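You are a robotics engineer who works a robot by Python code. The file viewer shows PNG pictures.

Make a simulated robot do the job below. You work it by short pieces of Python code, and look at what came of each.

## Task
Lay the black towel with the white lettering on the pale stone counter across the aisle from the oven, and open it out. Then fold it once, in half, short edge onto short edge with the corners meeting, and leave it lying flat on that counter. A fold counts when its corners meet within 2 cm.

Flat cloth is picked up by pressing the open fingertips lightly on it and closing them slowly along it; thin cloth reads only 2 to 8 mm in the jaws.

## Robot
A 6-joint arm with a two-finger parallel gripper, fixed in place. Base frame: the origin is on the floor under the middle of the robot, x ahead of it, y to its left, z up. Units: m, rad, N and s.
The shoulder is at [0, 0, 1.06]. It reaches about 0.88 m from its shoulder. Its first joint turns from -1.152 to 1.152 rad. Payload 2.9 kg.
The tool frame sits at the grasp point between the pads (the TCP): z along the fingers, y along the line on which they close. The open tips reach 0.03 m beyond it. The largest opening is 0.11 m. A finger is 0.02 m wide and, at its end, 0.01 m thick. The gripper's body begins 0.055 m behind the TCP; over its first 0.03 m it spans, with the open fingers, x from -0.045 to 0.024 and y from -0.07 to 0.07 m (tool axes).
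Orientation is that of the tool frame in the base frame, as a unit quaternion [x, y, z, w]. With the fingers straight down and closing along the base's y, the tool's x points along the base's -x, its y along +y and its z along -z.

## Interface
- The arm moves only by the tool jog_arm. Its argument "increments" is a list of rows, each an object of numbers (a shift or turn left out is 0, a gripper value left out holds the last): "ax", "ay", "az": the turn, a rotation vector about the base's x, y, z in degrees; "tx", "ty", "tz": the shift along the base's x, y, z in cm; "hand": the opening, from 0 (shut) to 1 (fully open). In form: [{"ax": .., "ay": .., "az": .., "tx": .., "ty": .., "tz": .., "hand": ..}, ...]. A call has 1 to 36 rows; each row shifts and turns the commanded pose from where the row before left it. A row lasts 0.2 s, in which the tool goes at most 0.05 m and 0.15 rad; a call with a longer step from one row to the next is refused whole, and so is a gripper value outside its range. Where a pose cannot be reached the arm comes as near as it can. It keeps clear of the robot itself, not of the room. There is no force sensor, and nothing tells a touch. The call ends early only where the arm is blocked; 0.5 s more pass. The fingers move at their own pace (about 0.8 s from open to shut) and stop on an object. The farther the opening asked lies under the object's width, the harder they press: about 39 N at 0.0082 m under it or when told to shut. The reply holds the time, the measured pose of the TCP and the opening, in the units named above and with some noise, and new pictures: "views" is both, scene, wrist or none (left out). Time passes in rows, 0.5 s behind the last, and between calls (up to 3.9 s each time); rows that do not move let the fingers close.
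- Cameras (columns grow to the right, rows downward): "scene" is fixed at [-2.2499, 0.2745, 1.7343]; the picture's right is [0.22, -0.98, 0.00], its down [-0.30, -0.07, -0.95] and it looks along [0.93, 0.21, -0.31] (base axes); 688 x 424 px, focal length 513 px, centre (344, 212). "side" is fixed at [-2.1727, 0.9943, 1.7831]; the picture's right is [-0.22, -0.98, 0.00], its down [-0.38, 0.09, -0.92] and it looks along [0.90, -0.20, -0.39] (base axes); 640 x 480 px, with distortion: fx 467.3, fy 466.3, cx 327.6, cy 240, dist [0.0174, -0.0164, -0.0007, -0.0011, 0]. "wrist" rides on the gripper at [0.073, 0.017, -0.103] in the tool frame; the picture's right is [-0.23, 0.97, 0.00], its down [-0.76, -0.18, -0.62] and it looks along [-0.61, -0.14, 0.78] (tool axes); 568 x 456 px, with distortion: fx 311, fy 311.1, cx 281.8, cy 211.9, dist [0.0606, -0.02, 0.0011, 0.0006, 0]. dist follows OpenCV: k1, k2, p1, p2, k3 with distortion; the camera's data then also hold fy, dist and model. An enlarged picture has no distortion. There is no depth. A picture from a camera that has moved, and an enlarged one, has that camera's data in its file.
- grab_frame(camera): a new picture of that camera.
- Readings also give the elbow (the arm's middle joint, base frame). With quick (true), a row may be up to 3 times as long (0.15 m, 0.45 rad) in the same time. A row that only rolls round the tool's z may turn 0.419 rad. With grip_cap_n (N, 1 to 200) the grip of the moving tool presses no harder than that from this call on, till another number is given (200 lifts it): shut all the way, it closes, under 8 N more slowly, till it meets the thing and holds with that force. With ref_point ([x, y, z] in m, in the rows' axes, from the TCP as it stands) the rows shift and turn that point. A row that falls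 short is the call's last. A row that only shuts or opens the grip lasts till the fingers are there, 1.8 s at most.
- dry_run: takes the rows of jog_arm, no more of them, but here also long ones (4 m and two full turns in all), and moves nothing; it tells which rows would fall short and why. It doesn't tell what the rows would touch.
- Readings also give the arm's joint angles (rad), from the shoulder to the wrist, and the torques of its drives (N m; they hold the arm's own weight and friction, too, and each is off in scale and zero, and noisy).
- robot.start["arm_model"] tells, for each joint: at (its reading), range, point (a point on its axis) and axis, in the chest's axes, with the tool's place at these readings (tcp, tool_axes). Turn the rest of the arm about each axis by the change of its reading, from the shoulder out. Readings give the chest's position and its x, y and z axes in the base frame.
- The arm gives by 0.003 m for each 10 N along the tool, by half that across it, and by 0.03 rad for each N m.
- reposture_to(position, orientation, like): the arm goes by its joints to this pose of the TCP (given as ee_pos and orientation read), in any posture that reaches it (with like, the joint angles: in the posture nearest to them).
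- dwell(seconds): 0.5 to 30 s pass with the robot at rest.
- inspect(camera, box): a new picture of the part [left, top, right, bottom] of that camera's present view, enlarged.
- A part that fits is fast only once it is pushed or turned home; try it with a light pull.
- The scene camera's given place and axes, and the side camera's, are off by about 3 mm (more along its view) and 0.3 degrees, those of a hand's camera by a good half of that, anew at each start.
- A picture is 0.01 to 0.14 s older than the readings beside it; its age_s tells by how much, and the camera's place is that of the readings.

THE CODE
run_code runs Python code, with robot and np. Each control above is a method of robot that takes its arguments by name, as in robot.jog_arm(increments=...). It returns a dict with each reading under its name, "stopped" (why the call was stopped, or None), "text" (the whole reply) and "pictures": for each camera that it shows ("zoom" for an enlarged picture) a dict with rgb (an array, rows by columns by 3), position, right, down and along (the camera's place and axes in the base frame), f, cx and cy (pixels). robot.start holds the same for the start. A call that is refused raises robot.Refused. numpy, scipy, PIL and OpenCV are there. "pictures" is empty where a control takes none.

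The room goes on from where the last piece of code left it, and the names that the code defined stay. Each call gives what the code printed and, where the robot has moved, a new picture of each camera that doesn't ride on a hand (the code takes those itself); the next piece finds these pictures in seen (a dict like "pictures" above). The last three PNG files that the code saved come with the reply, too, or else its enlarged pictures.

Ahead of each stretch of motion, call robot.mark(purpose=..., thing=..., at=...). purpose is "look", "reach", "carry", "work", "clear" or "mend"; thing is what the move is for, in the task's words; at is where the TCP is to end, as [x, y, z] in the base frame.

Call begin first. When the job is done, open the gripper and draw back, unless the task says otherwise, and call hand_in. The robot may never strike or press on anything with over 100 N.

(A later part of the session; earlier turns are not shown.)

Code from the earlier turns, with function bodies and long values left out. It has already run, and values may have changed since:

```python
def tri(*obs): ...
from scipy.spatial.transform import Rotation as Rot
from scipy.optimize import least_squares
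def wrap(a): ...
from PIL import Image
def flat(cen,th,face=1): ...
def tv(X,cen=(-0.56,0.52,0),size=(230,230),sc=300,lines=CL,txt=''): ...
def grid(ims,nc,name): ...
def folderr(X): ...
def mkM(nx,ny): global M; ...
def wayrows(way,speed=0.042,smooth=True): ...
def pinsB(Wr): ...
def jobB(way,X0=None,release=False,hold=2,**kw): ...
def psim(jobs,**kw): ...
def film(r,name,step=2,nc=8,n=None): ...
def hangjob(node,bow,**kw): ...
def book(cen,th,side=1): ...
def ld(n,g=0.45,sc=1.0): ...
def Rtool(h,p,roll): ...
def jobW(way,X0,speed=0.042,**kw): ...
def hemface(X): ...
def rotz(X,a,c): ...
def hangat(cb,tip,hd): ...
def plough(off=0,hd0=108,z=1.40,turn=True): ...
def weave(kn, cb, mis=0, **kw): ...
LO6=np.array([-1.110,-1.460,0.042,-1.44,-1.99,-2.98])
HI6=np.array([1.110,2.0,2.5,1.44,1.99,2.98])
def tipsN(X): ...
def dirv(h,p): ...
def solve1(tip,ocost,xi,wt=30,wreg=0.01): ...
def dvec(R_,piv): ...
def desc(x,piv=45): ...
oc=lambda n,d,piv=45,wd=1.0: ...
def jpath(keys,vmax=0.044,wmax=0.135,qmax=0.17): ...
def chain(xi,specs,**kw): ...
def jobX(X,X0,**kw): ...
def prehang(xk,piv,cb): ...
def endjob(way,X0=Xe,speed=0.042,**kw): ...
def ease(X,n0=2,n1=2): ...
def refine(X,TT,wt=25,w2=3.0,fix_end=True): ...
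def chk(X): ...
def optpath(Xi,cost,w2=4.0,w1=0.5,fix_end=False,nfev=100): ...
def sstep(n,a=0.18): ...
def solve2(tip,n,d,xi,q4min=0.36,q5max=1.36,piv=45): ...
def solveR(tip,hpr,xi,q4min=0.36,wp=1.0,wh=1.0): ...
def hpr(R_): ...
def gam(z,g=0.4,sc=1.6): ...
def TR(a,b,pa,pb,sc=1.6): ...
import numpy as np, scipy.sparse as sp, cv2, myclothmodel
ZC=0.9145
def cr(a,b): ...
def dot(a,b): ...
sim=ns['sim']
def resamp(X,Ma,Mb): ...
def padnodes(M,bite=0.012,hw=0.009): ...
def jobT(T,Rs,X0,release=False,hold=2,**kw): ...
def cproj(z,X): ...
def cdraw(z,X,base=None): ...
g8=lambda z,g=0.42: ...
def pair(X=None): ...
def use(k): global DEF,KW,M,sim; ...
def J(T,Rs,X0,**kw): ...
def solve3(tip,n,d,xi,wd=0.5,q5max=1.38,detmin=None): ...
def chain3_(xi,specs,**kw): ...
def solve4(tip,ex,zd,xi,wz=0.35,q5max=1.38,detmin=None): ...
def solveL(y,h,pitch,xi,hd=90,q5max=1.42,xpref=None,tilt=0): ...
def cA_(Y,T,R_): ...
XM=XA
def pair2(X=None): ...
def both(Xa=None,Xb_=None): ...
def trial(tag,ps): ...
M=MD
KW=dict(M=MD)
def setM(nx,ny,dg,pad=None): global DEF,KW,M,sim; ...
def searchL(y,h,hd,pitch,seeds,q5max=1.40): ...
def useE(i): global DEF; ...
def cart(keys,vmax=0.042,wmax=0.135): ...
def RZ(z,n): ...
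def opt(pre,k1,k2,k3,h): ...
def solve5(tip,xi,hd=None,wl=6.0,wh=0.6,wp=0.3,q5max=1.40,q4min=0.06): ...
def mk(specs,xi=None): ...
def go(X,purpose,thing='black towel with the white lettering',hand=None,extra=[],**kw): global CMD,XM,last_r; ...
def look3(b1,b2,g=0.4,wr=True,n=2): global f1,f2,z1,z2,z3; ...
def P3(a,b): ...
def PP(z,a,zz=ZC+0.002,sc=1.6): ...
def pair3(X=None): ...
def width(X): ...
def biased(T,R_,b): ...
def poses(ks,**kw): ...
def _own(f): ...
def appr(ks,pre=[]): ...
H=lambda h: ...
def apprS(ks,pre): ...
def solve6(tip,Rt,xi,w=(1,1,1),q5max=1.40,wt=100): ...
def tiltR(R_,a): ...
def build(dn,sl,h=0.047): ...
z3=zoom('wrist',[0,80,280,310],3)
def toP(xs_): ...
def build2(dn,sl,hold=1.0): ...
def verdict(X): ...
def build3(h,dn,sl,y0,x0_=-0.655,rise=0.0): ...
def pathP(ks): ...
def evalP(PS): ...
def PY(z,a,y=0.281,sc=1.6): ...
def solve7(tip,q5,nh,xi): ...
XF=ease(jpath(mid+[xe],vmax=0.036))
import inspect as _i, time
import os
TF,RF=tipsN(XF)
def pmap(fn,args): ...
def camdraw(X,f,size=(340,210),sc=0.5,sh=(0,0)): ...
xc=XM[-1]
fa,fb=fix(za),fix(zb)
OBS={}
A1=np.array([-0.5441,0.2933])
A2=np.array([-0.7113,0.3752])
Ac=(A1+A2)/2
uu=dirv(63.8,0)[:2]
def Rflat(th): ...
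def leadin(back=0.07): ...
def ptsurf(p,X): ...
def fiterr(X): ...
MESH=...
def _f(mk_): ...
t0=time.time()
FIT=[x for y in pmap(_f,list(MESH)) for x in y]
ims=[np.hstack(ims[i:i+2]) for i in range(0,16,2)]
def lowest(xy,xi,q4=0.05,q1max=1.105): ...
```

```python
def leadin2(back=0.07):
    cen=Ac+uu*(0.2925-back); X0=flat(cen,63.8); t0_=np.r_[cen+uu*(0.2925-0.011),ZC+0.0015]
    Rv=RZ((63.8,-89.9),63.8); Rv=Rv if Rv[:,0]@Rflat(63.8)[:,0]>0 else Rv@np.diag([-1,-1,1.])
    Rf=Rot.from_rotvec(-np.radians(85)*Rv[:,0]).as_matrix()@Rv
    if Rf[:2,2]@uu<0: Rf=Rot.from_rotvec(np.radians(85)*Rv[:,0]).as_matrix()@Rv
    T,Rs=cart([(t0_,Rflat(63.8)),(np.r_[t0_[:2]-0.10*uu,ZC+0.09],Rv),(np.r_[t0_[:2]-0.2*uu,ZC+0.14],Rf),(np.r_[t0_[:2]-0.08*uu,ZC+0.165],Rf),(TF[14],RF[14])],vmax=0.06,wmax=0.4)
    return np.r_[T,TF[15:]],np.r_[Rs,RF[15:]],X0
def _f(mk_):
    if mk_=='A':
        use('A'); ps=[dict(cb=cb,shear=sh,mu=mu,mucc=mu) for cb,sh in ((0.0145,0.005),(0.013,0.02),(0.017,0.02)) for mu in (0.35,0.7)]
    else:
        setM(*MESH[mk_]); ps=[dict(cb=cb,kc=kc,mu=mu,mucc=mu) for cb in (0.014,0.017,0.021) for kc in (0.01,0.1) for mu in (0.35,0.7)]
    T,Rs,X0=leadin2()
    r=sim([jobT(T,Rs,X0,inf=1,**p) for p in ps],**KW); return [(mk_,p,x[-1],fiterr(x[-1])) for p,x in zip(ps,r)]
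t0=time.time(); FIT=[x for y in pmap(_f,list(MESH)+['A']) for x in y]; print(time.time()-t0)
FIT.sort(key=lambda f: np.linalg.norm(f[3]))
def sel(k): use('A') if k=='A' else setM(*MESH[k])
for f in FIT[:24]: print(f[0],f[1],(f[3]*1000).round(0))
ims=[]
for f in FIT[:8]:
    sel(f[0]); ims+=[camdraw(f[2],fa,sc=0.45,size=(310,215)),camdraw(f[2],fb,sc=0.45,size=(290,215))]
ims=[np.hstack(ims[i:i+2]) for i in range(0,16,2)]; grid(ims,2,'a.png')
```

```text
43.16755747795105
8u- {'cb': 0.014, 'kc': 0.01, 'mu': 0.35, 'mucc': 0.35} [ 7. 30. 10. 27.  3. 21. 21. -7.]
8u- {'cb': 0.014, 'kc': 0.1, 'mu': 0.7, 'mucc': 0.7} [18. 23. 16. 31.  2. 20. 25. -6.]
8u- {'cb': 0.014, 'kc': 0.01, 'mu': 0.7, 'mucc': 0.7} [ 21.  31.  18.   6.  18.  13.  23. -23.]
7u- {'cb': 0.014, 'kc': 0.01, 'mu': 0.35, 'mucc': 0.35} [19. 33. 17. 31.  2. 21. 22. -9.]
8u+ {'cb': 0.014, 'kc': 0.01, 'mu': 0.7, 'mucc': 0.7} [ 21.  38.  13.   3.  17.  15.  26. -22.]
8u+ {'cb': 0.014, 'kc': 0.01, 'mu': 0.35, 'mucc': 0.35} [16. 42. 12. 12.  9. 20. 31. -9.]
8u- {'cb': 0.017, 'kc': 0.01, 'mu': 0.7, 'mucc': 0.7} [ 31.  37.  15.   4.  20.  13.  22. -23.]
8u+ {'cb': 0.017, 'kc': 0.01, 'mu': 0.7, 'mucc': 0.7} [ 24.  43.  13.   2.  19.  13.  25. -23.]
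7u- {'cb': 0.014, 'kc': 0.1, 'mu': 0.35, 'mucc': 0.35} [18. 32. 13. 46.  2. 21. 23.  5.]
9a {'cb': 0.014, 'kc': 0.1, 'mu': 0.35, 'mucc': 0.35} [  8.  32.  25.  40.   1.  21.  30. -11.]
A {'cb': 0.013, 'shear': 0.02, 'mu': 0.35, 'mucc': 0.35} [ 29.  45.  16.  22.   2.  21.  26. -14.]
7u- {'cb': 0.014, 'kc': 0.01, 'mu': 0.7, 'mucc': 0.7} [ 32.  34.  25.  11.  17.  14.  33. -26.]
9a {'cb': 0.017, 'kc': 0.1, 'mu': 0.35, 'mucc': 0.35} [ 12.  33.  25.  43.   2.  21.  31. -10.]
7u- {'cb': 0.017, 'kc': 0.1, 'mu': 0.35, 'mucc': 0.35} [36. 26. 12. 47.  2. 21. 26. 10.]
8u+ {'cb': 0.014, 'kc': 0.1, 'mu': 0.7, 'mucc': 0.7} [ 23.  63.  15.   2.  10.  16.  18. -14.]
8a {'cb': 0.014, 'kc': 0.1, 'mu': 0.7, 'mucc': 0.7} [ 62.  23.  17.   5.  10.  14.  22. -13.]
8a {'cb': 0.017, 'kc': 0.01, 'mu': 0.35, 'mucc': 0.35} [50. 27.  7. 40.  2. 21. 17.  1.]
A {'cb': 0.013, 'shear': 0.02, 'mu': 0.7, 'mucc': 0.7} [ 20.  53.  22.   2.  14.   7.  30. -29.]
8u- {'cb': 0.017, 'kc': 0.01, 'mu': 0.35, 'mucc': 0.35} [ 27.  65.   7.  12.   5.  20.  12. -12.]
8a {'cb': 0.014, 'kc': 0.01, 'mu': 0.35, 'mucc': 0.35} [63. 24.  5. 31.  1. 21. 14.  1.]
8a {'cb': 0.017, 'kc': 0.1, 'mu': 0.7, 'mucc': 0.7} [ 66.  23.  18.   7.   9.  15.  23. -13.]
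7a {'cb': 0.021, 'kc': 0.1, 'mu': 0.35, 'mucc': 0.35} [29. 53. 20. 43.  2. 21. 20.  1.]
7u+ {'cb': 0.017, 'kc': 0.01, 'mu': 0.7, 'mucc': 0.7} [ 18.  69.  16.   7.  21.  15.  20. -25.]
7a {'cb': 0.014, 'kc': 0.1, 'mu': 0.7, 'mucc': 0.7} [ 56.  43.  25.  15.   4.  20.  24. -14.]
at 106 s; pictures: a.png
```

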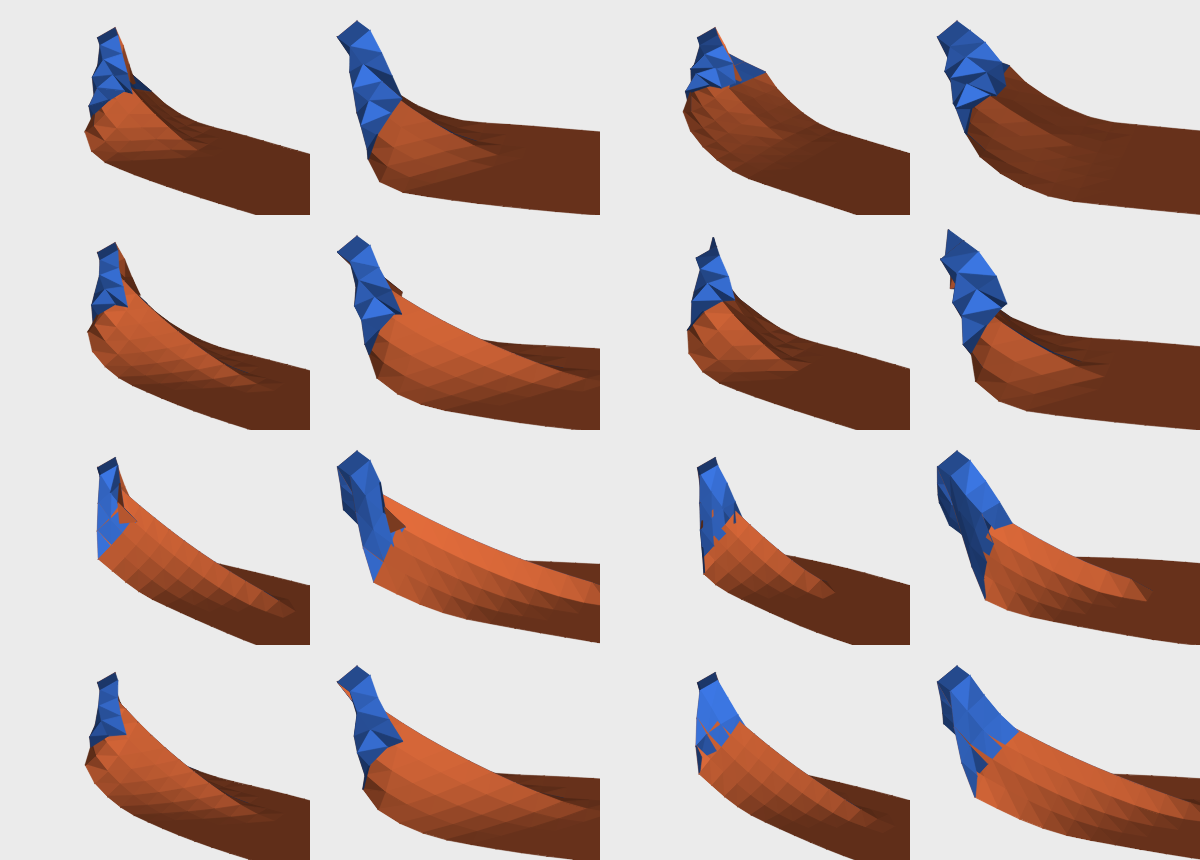

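```python
def pick(k,cond): return [(f[1],f[2]) for f in FIT if f[0]==k and cond(f[1])]
E2={'8u-':pick('8u-',lambda p:(p['cb'],p['kc'],p['mu']) in [(0.014,0.01,0.35),(0.017,0.01,0.7),(0.021,0.01,0.35)]),
    '8u+':pick('8u+',lambda p:(p['cb'],p['kc'],p['mu']) in [(0.014,0.01,0.35),(0.017,0.01,0.7)]),
    '9a':pick('9a',lambda p:(p['cb'],p['kc'],p['mu']) in [(0.017,0.1,0.35),(0.017,0.01,0.7)]),
    'A':pick('A',lambda p:(p['cb'],p['shear'],p['mu']) in [(0.013,0.02,0.35),(0.0145,0.005,0.7)])}
def ens(paths,release=True,E=None,**kw):
    """paths: list of (T,Rs); returns {(mesh,i):[results per path]}"""
    E=E or E2
    def _g(k):
        sel(k); jobs=[jobT(T,Rs,X0,release=release,**{**p,**kw}) for p,X0 in E[k] for T,Rs in paths]
        r=[x for c in np.array_split(np.arange(len(jobs)),int(np.ceil(len(jobs)/24))) for x in sim([jobs[i] for i in c],**KW)]
        return [r[i*len(paths):(i+1)*len(paths)] for i in range(len(E[k]))]
    ks=list(E); o=pmap(_g,ks); return {(k,i):v for k,vs in zip(ks,o) for i,v in enumerate(vs)}
def show(res,paths,name,which='end',cen=(-0.45,0.62,0),size=(125,150),sc=230):
    ims=[]
    for j,(T,_) in enumerate(paths):
        for key,v in res.items():
            sel(key[0]); X=v[j][-1] if which=='end' else v[j][len(T)+1]
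            ims.append(tv(X,cen=cen,size=size,sc=sc,txt=f'{j} {key[0]} {M.cover(X):.2f}'))
    grid(ims,len(res),name)
def swing(pts,xi=None):
    ks=[XM[-1] if xi is None else xi]
    for p in pts:
        x=lowest(np.array(p[:2]),ks[-1],q4=0.06)
        if len(p)>2: x[5]+=np.radians(p[2])
        ks.append(x)
    return ks
V=[[XM[-1],XM[-1]+1e-4],
   swing([(-0.378,0.775),(-0.335,0.775)]),
   swing([(-0.378,0.775),(-0.335,0.772),(-0.29,0.765)]),
   swing([(-0.378,0.775),(-0.335,0.772),(-0.29,0.76),(-0.25,0.745)]),
   swing([(-0.378,0.775),(-0.335,0.772),(-0.29,0.76),(-0.25,0.745),(-0.21,0.73)]),
   swing([(-0.41,0.72),(-0.40,0.66),(-0.35,0.70),(-0.29,0.765)]),
   swing([(-0.41,0.72),(-0.40,0.66),(-0.33,0.69),(-0.25,0.745)])]
paths=[poses(k) for k in V]; print([len(p[0]) for p in paths],[ (p[0][-1,2]-ZC).round(3) for p in paths])
t0=time.time(); res=ens(paths); print(time.time()-t0); show(res,paths,'a.png','pre'); show(res,paths,'b.png')
```

```text
[5, 7, 9, 10, 12, 14, 15] [np.float64(0.128), np.float64(0.086), np.float64(0.068), np.float64(0.052), np.float64(0.046), np.float64(0.068), np.float64(0.052)]
37.1748583316803
at 106 s; pictures: a.png, b.png
```

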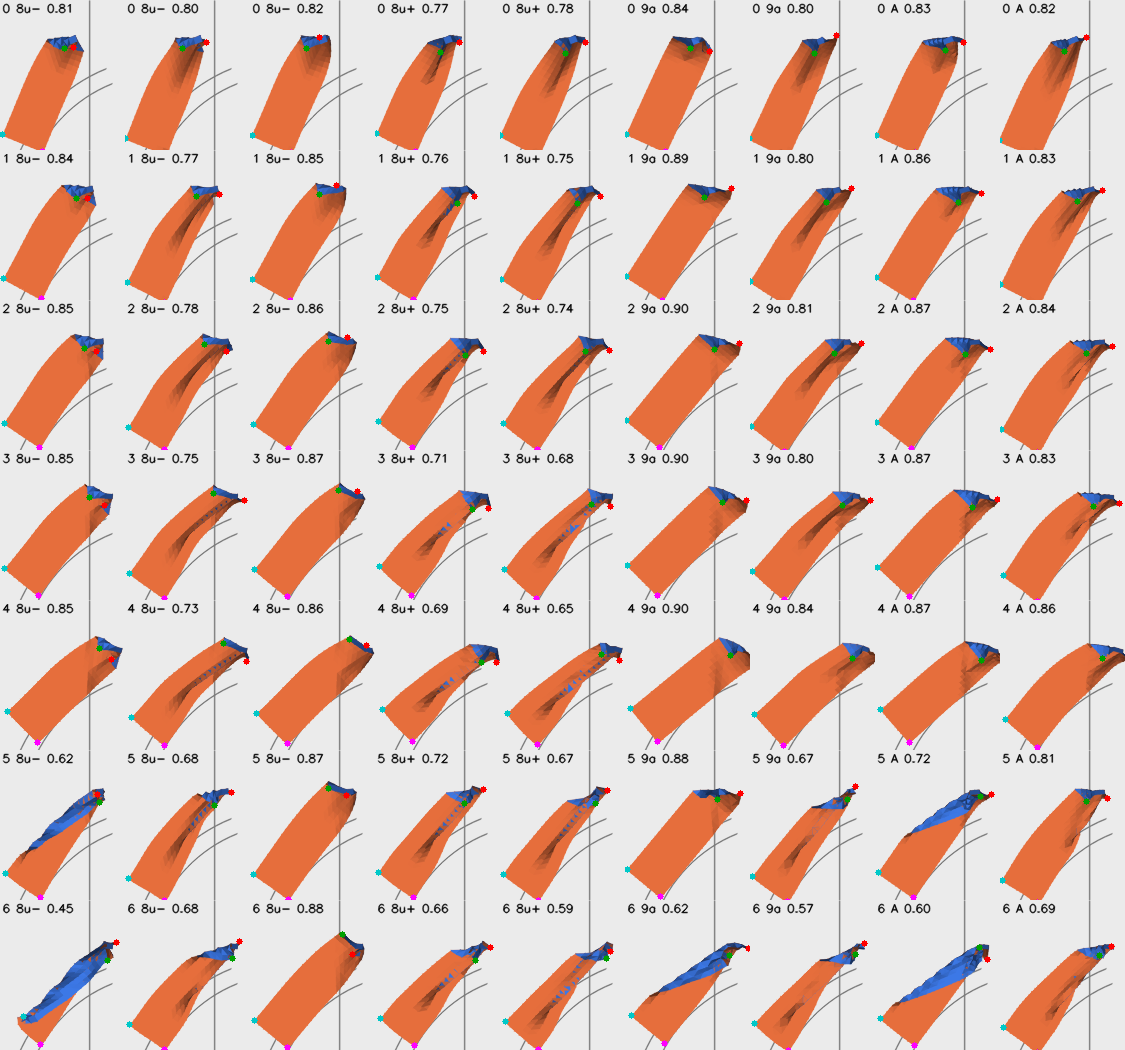

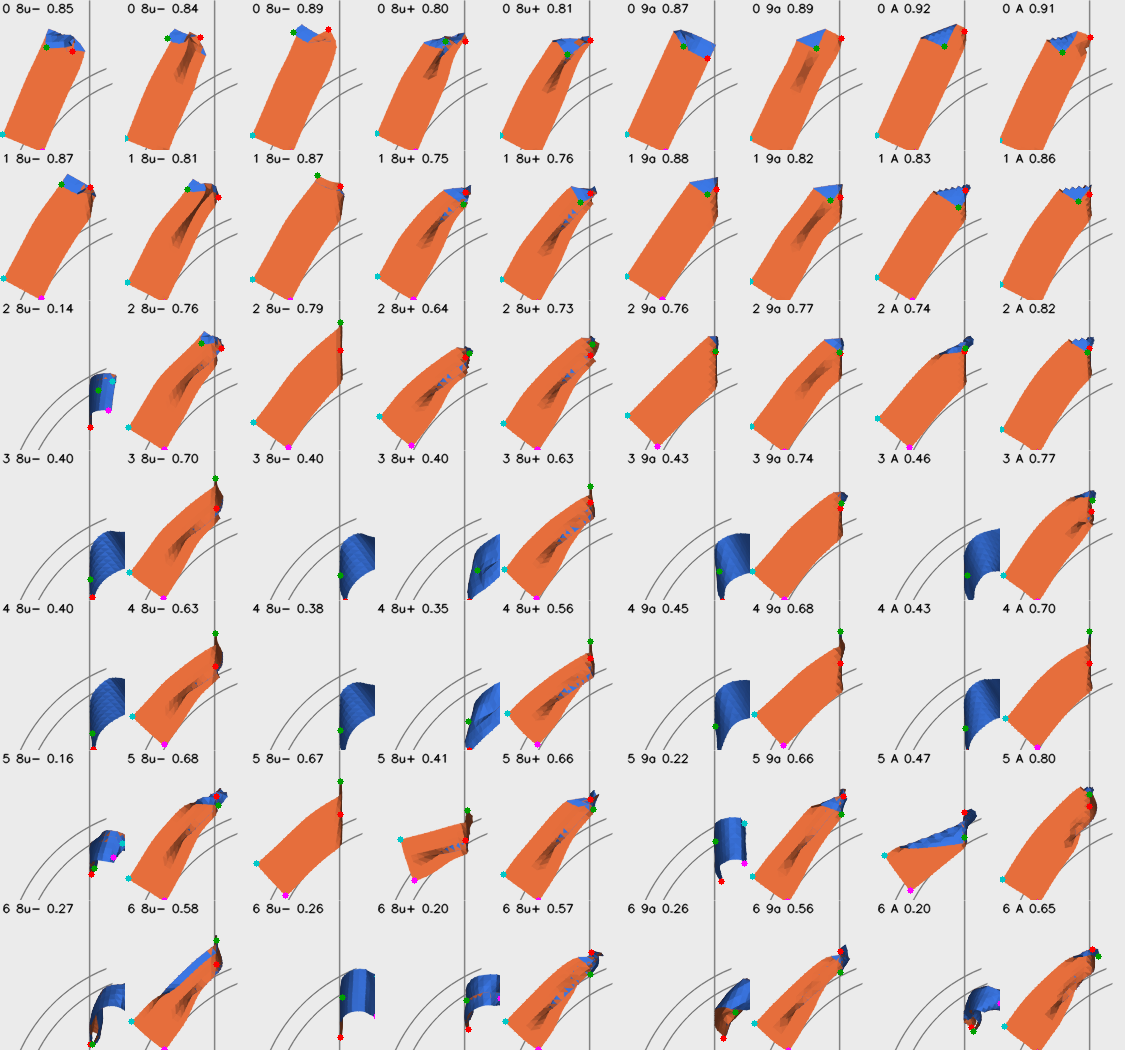

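```python
def Rback(th,pitch,roll=0): # tool pointing along heading th+180 (back) with given pitch, edge level; pitch<-90 leans forward
    R0=Rflat(th); return Rot.from_rotvec(np.radians(pitch)*R0[:,0]*SG).as_matrix()@R0@Rot.from_euler('z',roll,degrees=True).as_matrix()
SG=1
if Rback(64,-45)[2,2]>0: SG=-1
tip0,R0_=TF[-1],RF[-1]
def ax(t,h,e=0): return np.r_[Ac+t*uu+e*np.array([uu[1],-uu[0]]),ZC+h]
P_=[]
pre=[(tip0,R0_),(ax(0.36,0.17),Rback(64,-80)),(ax(0.36,0.17),Rback(64,-10)),(ax(0.44,0.15),Rback(64,-10))]
P_.append(cart(pre+[(tip0,Rback(64,-30))],wmax=0.4))
P_.append(cart(pre+[(tip0,Rback(64,-90))],wmax=0.4))
P_.append(cart(pre+[(tip0,Rback(64,-30)),(tip0,R0_)],wmax=0.4))
P_.append(cart(pre+[(ax(0.47,0.128),Rback(64,-30)),(ax(0.47,0.128),R0_)],wmax=0.4))
P_.append(cart(pre+[(tip0,Rback(64,-30)),(tip0,R0_@Rot.from_euler('z',50,degrees=True).as_matrix())],wmax=0.4))
P_.append(cart(pre+[(tip0,Rback(64,-30)),(tip0,R0_@Rot.from_euler('z',-50,degrees=True).as_matrix())],wmax=0.4))
paths=P_; print([len(p[0]) for p in paths])
t0=time.time(); res=ens(paths); print(time.time()-t0); show(res,paths,'a.png','pre',cen=(-0.43,0.76,0),sc=400); show(res,paths,'b.png',cen=(-0.43,0.76,0),sc=400)
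```

```text
[12, 14, 17, 17, 16, 18]
31.74110174179077
at 106 s; pictures: a.png, b.png
```

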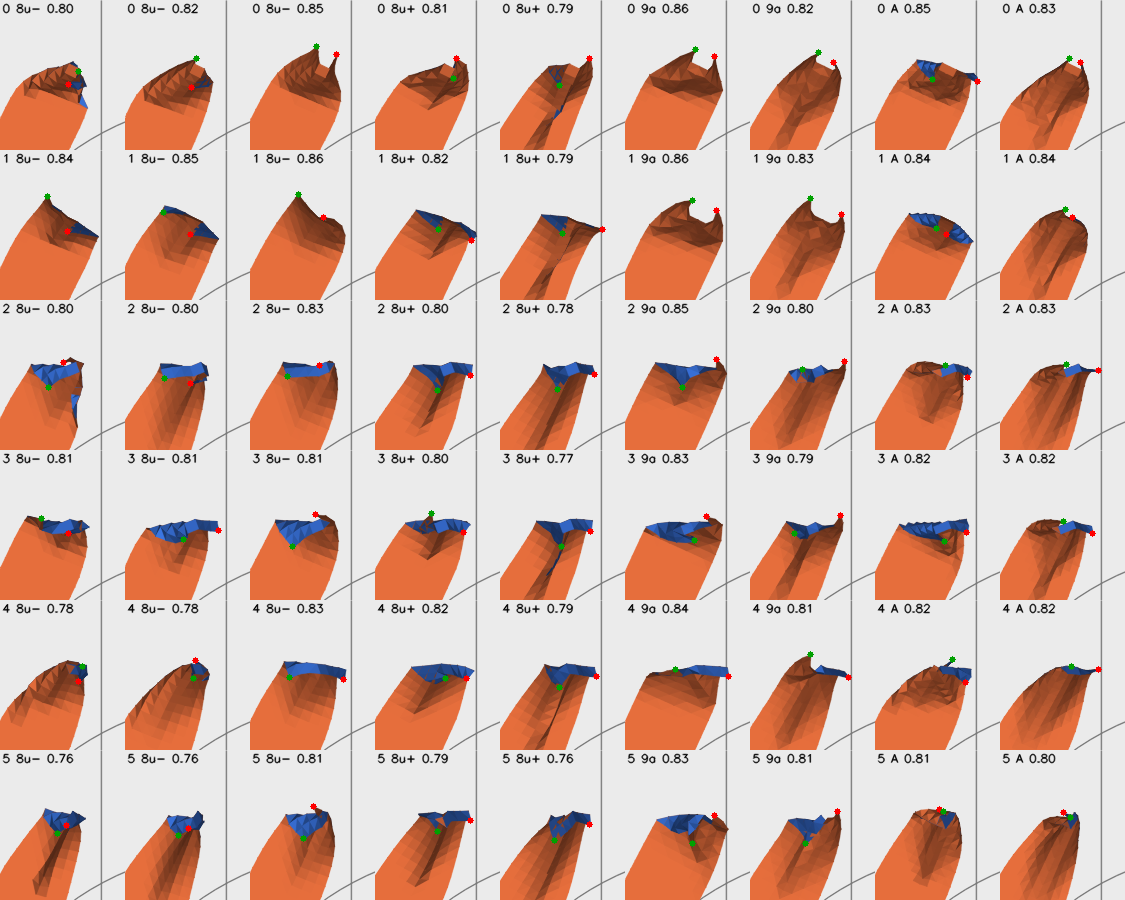

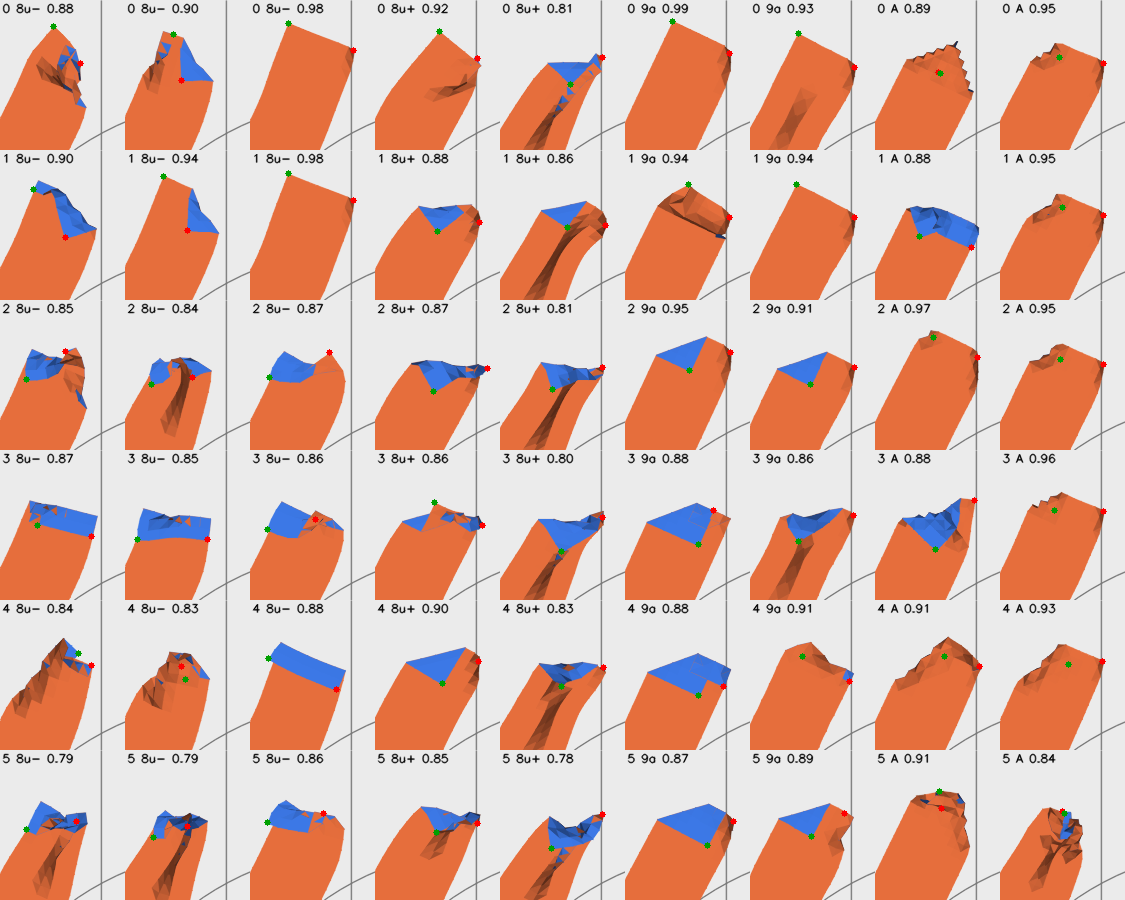

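```python
fl=sorted(os.listdir('pics'),key=lambda f: os.path.getmtime('pics/'+f)); print(len(fl)); print([(f,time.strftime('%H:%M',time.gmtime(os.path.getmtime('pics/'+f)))) for f in fl[-90:]])
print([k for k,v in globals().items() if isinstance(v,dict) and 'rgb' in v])
```

```text
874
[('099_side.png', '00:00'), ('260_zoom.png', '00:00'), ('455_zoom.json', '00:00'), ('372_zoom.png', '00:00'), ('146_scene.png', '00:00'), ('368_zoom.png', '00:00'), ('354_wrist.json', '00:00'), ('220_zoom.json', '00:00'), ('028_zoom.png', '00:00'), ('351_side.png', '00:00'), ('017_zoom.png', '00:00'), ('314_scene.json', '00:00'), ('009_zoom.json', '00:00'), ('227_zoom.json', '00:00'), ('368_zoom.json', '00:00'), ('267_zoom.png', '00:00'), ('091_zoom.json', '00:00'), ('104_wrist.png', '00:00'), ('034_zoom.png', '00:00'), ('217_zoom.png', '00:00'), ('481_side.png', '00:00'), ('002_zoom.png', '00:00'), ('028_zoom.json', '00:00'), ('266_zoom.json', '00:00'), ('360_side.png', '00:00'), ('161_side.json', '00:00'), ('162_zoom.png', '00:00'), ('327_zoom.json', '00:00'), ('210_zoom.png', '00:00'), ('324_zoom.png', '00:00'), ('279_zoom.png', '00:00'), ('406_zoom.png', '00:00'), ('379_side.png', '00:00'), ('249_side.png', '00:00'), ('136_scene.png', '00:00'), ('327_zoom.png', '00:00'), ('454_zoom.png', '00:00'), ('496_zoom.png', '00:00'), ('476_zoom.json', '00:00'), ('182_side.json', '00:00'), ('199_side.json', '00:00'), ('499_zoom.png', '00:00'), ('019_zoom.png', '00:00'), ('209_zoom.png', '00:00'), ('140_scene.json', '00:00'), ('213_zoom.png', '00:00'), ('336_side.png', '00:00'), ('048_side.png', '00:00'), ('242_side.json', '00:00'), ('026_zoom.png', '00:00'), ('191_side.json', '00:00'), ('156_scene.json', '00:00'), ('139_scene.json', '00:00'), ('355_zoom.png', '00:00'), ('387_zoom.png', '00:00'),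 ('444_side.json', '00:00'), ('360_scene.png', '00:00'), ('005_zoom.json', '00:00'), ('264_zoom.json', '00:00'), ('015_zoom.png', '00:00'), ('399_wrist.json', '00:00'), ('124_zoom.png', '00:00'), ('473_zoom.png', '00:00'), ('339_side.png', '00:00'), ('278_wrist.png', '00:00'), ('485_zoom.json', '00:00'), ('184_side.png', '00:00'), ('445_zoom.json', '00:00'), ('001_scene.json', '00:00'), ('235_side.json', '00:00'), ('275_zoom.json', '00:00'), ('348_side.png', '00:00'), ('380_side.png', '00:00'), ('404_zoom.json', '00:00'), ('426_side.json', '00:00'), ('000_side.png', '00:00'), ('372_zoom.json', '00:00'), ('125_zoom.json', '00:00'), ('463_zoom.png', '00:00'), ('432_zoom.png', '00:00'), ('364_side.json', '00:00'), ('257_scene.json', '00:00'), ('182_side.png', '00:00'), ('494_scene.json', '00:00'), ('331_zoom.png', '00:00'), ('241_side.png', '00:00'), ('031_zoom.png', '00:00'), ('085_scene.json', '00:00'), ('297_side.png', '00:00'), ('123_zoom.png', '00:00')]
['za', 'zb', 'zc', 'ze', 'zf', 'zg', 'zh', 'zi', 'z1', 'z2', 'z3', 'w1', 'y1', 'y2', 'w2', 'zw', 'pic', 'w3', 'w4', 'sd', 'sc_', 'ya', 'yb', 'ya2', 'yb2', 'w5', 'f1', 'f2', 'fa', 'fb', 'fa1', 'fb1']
at 106 s; pictures: none, as the robot has not moved
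```

```python
fl=sorted(f for f in os.listdir('pics') if f.endswith('.png') and ('zoom' in f or 'wrist' in f)); print(len(fl))
selc=[f for f in fl if int(f[:3])>=300]; ims=[];prev=None
for f in selc:
    im=Image.open('pics/'+f).convert('RGB').resize((200,140)); a=np.array(im).astype(float)
    if prev is not None and np.abs(a-prev).mean()<4: continue
    prev=a; a=(255*(a/255)**0.45).astype(np.uint8); cv2.putText(a,f[:5],(2,12),0,0.45,(255,0,0),1,16); ims.append(a)
print(len(ims)); grid(ims[:42],6,'a.png'); grid(ims[42:] or ims[:1],6,'b.png')
```

```text
241
46
at 106 s; pictures: a.png, b.png
```

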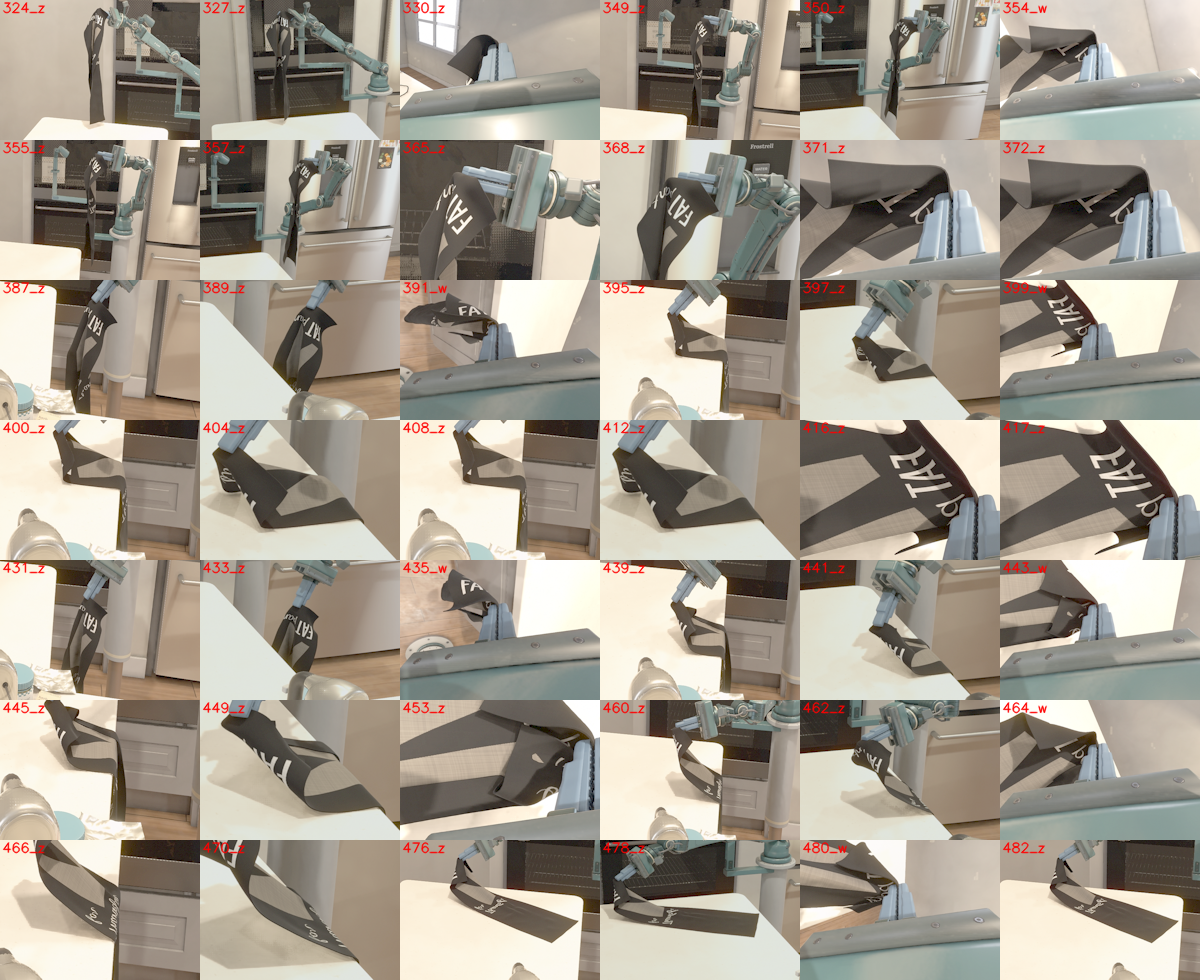

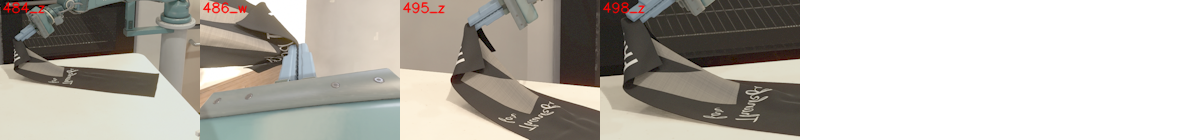

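```python
def old(n,name,sc=1.7):
    f=[x for x in os.listdir('pics') if x.startswith(n) and x.endswith('png')][0]; a=np.array(Image.open('pics/'+f).convert('RGB')); gam({'rgb':a},0.4,sc).save(name)
old('445','a.png'); old('449','b.png'); old('453','c.png')
```

```text
at 106 s; pictures: a.png, b.png, c.png
```

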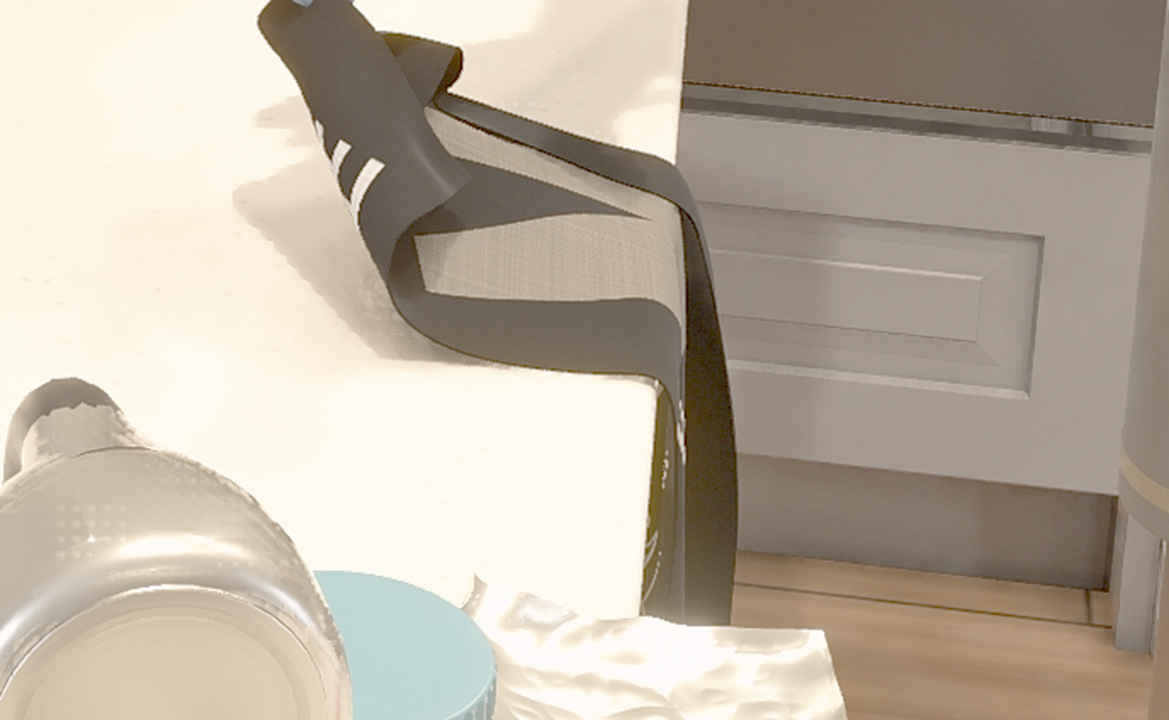

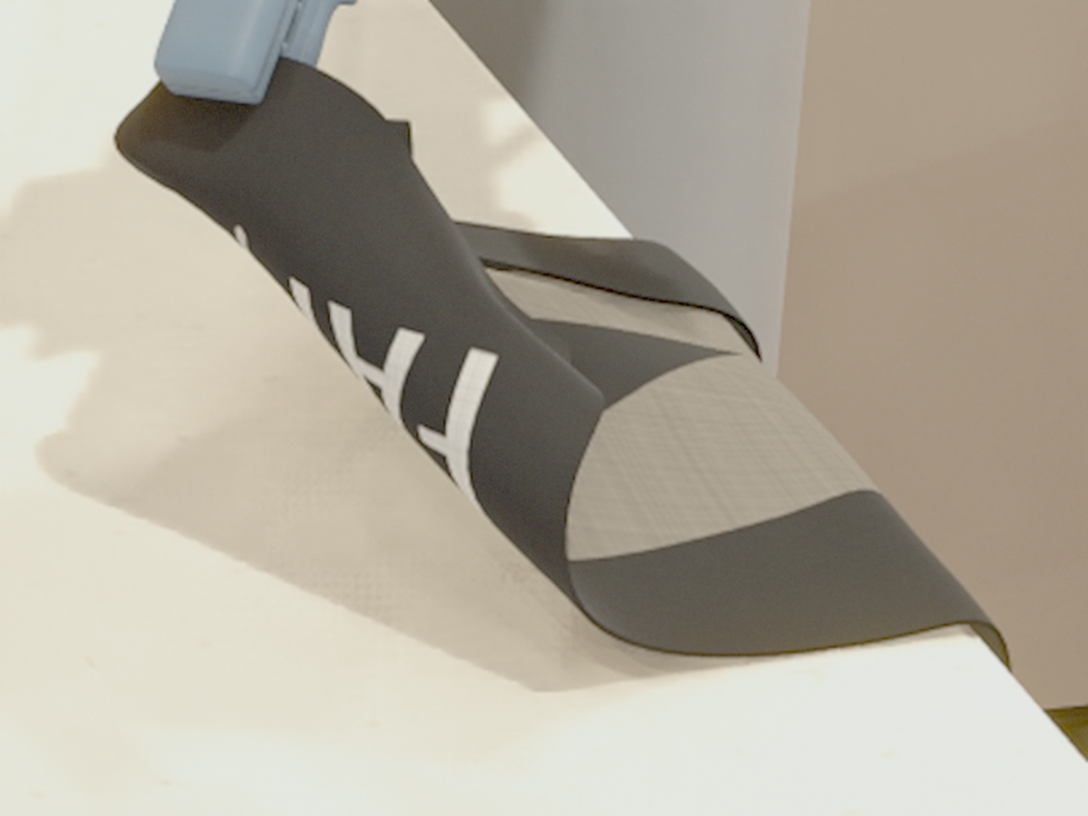

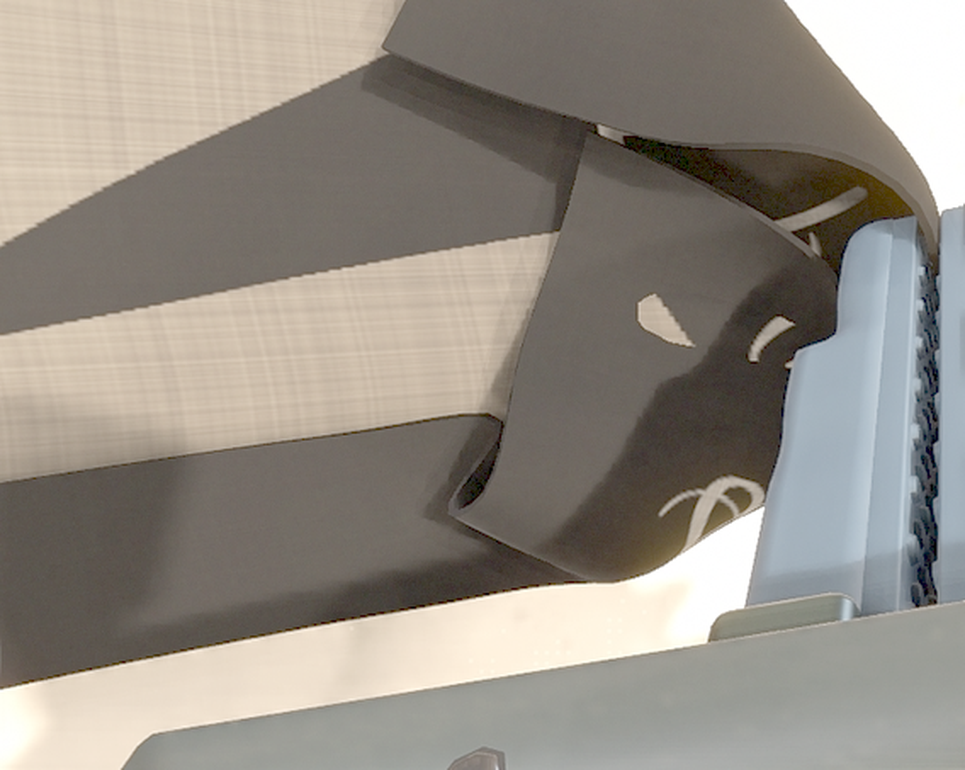

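```python
def solve8(tip,xi,nh,lean=0.0,th=64,wl=1.0,q4min=0.06,wn=1.0):
    """tips exact; pad's face toward heading nh; lean of the fingers along the towel (deg, + toward end B) as near as can be"""
    tip=np.array(tip); u=dirv(th,0); n=dirv(nh+90,0)
    def f(x):
        T,R_=tipsN(x); T,R_=T[0],R_[0]; y=R_[:,1]; 
        return np.r_[150*(T-tip),wl*(R_[:,2]@u-np.sin(np.radians(lean))),wn*(np.arctan2(R_[1,0],R_[0,0])%(2*np.pi)-np.radians(nh+90)),0.003*(x-xi),30*max(0,q4min-x[2]),0.5*(x[2]-q4min)]
    return least_squares(f,np.clip(xi,LO6+1e-4,HI6-1e-4),bounds=(LO6,HI6)).x
def mk8(specs,xi=None,**kw):
    ks=[XM[-1] if xi is None else xi]
    for tip,nh,lean in specs: ks.append(solve8(tip,ks[-1],nh,lean,**kw))
    return ks
V=[mk8([(ax(0.40,0.11,0.005),90,20),(ax(0.28,0.08,0.025),70,5),(ax(0.19,0.022,0.04),64,5)]),
   mk8([(ax(0.40,0.13,0.005),90,20),(ax(0.28,0.13,0.025),70,10),(ax(0.17,0.09,0.04),64,10),(ax(0.19,0.022,0.04),64,8)]),
   mk8([(ax(0.40,0.13,0.005),90,10),(ax(0.28,0.13,0.025),70,-15),(ax(0.17,0.09,0.04),64,-10),(ax(0.19,0.022,0.04),64,8)]),
   mk8([(ax(0.40,0.13,0.005),90,20),(ax(0.25,0.13,0.025),70,10),(ax(0.13,0.10,0.04),64,10),(ax(0.15,0.05,0.04),64,10),(ax(0.19,0.022,0.04),64,8)]),
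   mk8([(ax(0.41,0.07,0.005),90,20),(ax(0.32,0.045,0.02),70,5),(ax(0.19,0.022,0.04),64,5)]),
   mk8([(ax(0.40,0.13,0.0),90,30),(ax(0.25,0.13,0.01),70,30),(ax(0.15,0.09,0.02),64,25),(ax(0.19,0.022,0.02),64,8)])]
for x in V[1]: print(desc(x,0))
paths=[poses(k) for k in V]; print([len(p[0]) for p in paths])
t0=time.time(); res=ens(paths,release=False); print(time.time()-t0); show(res,paths,'a.png',cen=(-0.52,0.52,0),sc=380)
```

```text
tip [-0.406  0.774  1.042] h 0.128 z(110, -29) n(119, 61) d(110, -29) q[ 1.03 -1.46  0.06 -0.22 -0.67 -1.69] det -5.7
tip [-0.447  0.691  1.044] h 0.130 z(124, -47) n(72, 30) d(124, -47) q[ 1.01 -1.37  0.06  0.04 -1.07 -0.8 ] det -3.5
tip [-0.482  0.574  1.044] h 0.130 z(129, -65) n(65, 11) d(129, -65) q[ 0.87 -1.31  0.06 -0.06 -1.46 -0.54] det -0.5
tip [-0.517  0.469  1.005] h 0.090 z(119, -75) n(62, 9) d(119, -75) q[ 0.78 -1.36  0.11  0.9  -1.66  0.57] det 8.6
tip [-0.508  0.487  0.937] h 0.022 z(127, -79) n(63, 5) d(127, -79) q[ 0.81 -1.46  0.1   0.67 -1.61  0.32] det 5.5
[18, 22, 25, 22, 18, 19]
38.9280219078064
at 106 s; pictures: a.png
```

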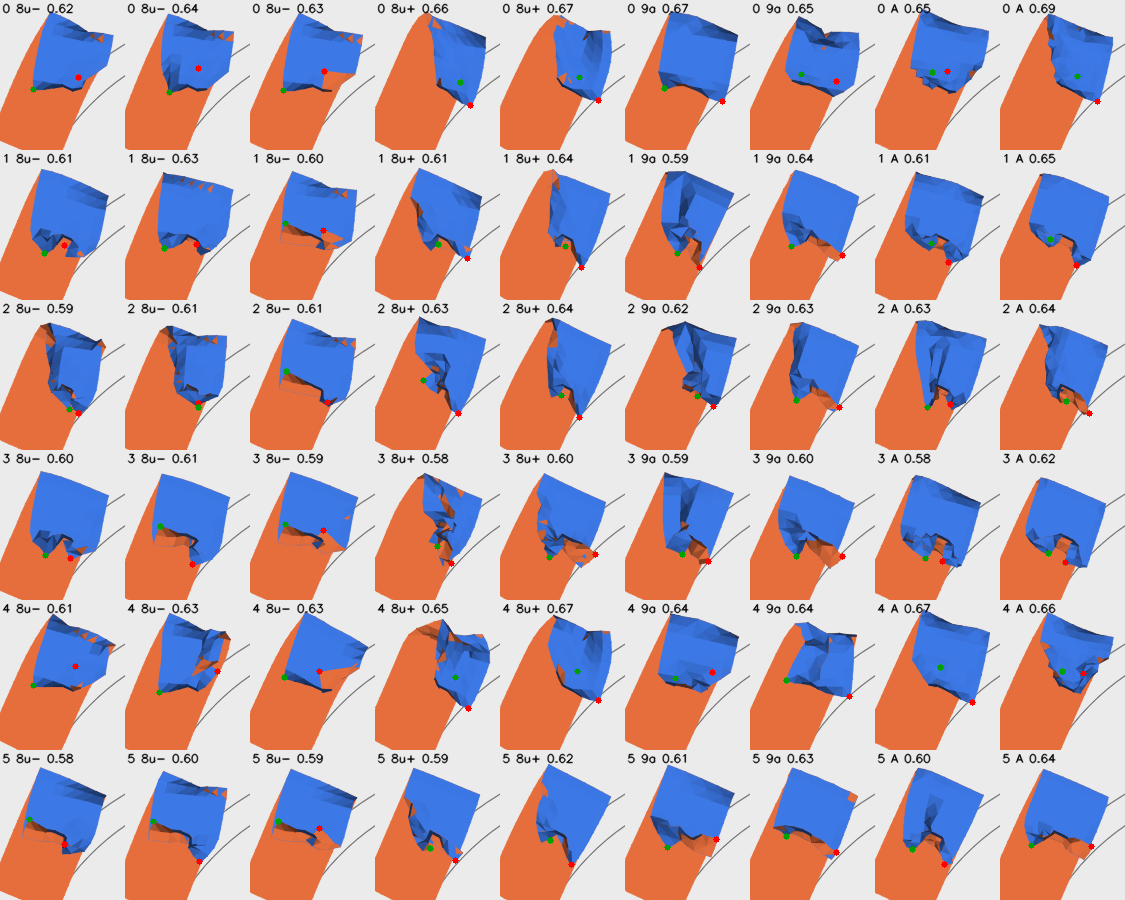

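```python
def rot2(a): a=np.radians(a); return np.array([[np.cos(a),-np.sin(a),0],[np.sin(a),np.cos(a),0],[0,0,1]])
def hmin(xy,xi=None): 
    x=lowest(np.array(xy),np.array([0.8,-1.46,0.05,0,-1.5,-1.57]),q4=0.045); return tipsN(x)[0][0,2]-ZC
def cyc(Vk,P1,dth,hlow=0.025,dend=0.565,nh_end=0,n=4,over=0):
    """lay-back keys, then rigid slide of the press point to P1 with turn dth, then low unroll"""
    T1,R1=poses(Vk); P0=T1[-1]; Rz=rot2(dth); sh=lambda X: (X-P0)@Rz.T+np.r_[P1,P0[2]]
    An=sh(np.r_[Ac,ZC])[:2]; th=63.8+dth; un=dirv(th,0)[:2]; Pe=An+dend*un
    specs=[]
    for f in np.linspace(0,1,n+1):
        xy=np.array(P1)+(Pe-P1)*f; h=max(hlow if f>0 else P0[2]-ZC,hmin(xy)+0.008); specs.append((np.r_[xy,ZC+h],th+nh_end*f,-5))
    ks=mk8(specs,np.array([0.5,-1.46,0.06,0,-1.6,-0.4]),th=th,wl=0.5)[1:]
    return (T1,R1),sh,poses(ks),ks
def ens2(cy,E=None):
    E=E or E2
    def _g(k):
        sel(k); j1=[jobT(*c[0],X0,**p) for p,X0 in E[k] for c in cy]; r1=sim(j1,**KW)
        j2=[jobT(*c[2],c[1](r1[i*len(cy)+j][-1]),release=True,**p) for i,(p,X0) in enumerate(E[k]) for j,c in enumerate(cy)]; r2=sim(j2,**KW)
        return [r2[i*len(cy):(i+1)*len(cy)] for i in range(len(E[k]))]
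    ks=list(E); o=pmap(_g,ks); return {(k,i):v for k,vs in zip(ks,o) for i,v in enumerate(vs)}
cy=[cyc(V[0],(-0.60,0.37),-12),cyc(V[1],(-0.60,0.37),-12),cyc(V[5],(-0.615,0.37),-12),cyc(V[5],(-0.605,0.34),0),cyc(V[5],(-0.615,0.37),-12,hlow=0.045),cyc(V[5],(-0.615,0.37),-12,nh_end=30)]
for c in cy[2:4]:
    for x in c[3]: print(desc(x,0))
t0=time.time(); res=ens2(cy); print(time.time()-t0); paths=[c[2] for c in cy]
show(res,paths,'a.png','pre',cen=(-0.47,0.6,0),sc=380); show(res,paths,'b.png',cen=(-0.55,0.5,0),sc=220)
```

```text
tip [-0.615  0.37   0.937] h 0.022 z(149, -79) n(52, -1) d(149, -79) q[ 0.52 -1.45  0.07 -0.26 -1.56 -0.11] det 0.9
tip [-0.561  0.447  0.94 ] h 0.025 z(143, -79) n(52, 0) d(143, -79) q[ 0.65 -1.45  0.07 -0.25 -1.57 -0.24] det 1.0
tip [-0.507  0.524  0.939] h 0.025 z(156, -69) n(54, -5) d(156, -69) q[ 0.92 -1.45  0.06  0.89 -1.35  0.64] det 6.4
tip [-0.453  0.6    0.94 ] h 0.025 z(143, -67) n(52, 0) d(143, -67) q[ 1.01 -1.46  0.06  0.59 -1.32  0.26] det 2.3
tip [-0.399  0.677  0.954] h 0.040 z(132, -59) n(49, 4) d(132, -59) q[ 1.11 -1.46  0.06  0.39 -1.2  -0.02] det -0.9
tip [-0.605  0.34   0.937] h 0.022 z(171, -82) n(64, -2) d(171, -82) q[ 0.48 -1.45  0.08 -0.63 -1.65 -0.64] det 5.3
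tip [-0.568  0.426  0.94 ] h 0.025 z(148, -80) n(64, 1) d(148, -80) q[ 0.62 -1.45  0.08 -0.36 -1.6  -0.52] det 2.0
tip [-0.531  0.513  0.94 ] h 0.025 z(162, -66) n(65, -3) d(162, -66) q[ 0.9  -1.46  0.06  0.9  -1.28  0.46] det 5.8
tip [-0.494  0.599  0.95 ] h 0.035 z(142, -62) n(61, 5) d(142, -62) q[ 0.95 -1.46  0.06  0.43 -1.24 -0.03] det -0.2
tip [-0.457  0.685  0.981] h 0.066 z(133, -49) n(55, 11) d(133, -49) q[ 1.04 -1.46  0.06  0.27 -1.01 -0.22] det -3.3
67.64630174636841
at 106 s; pictures: a.png, b.png
```

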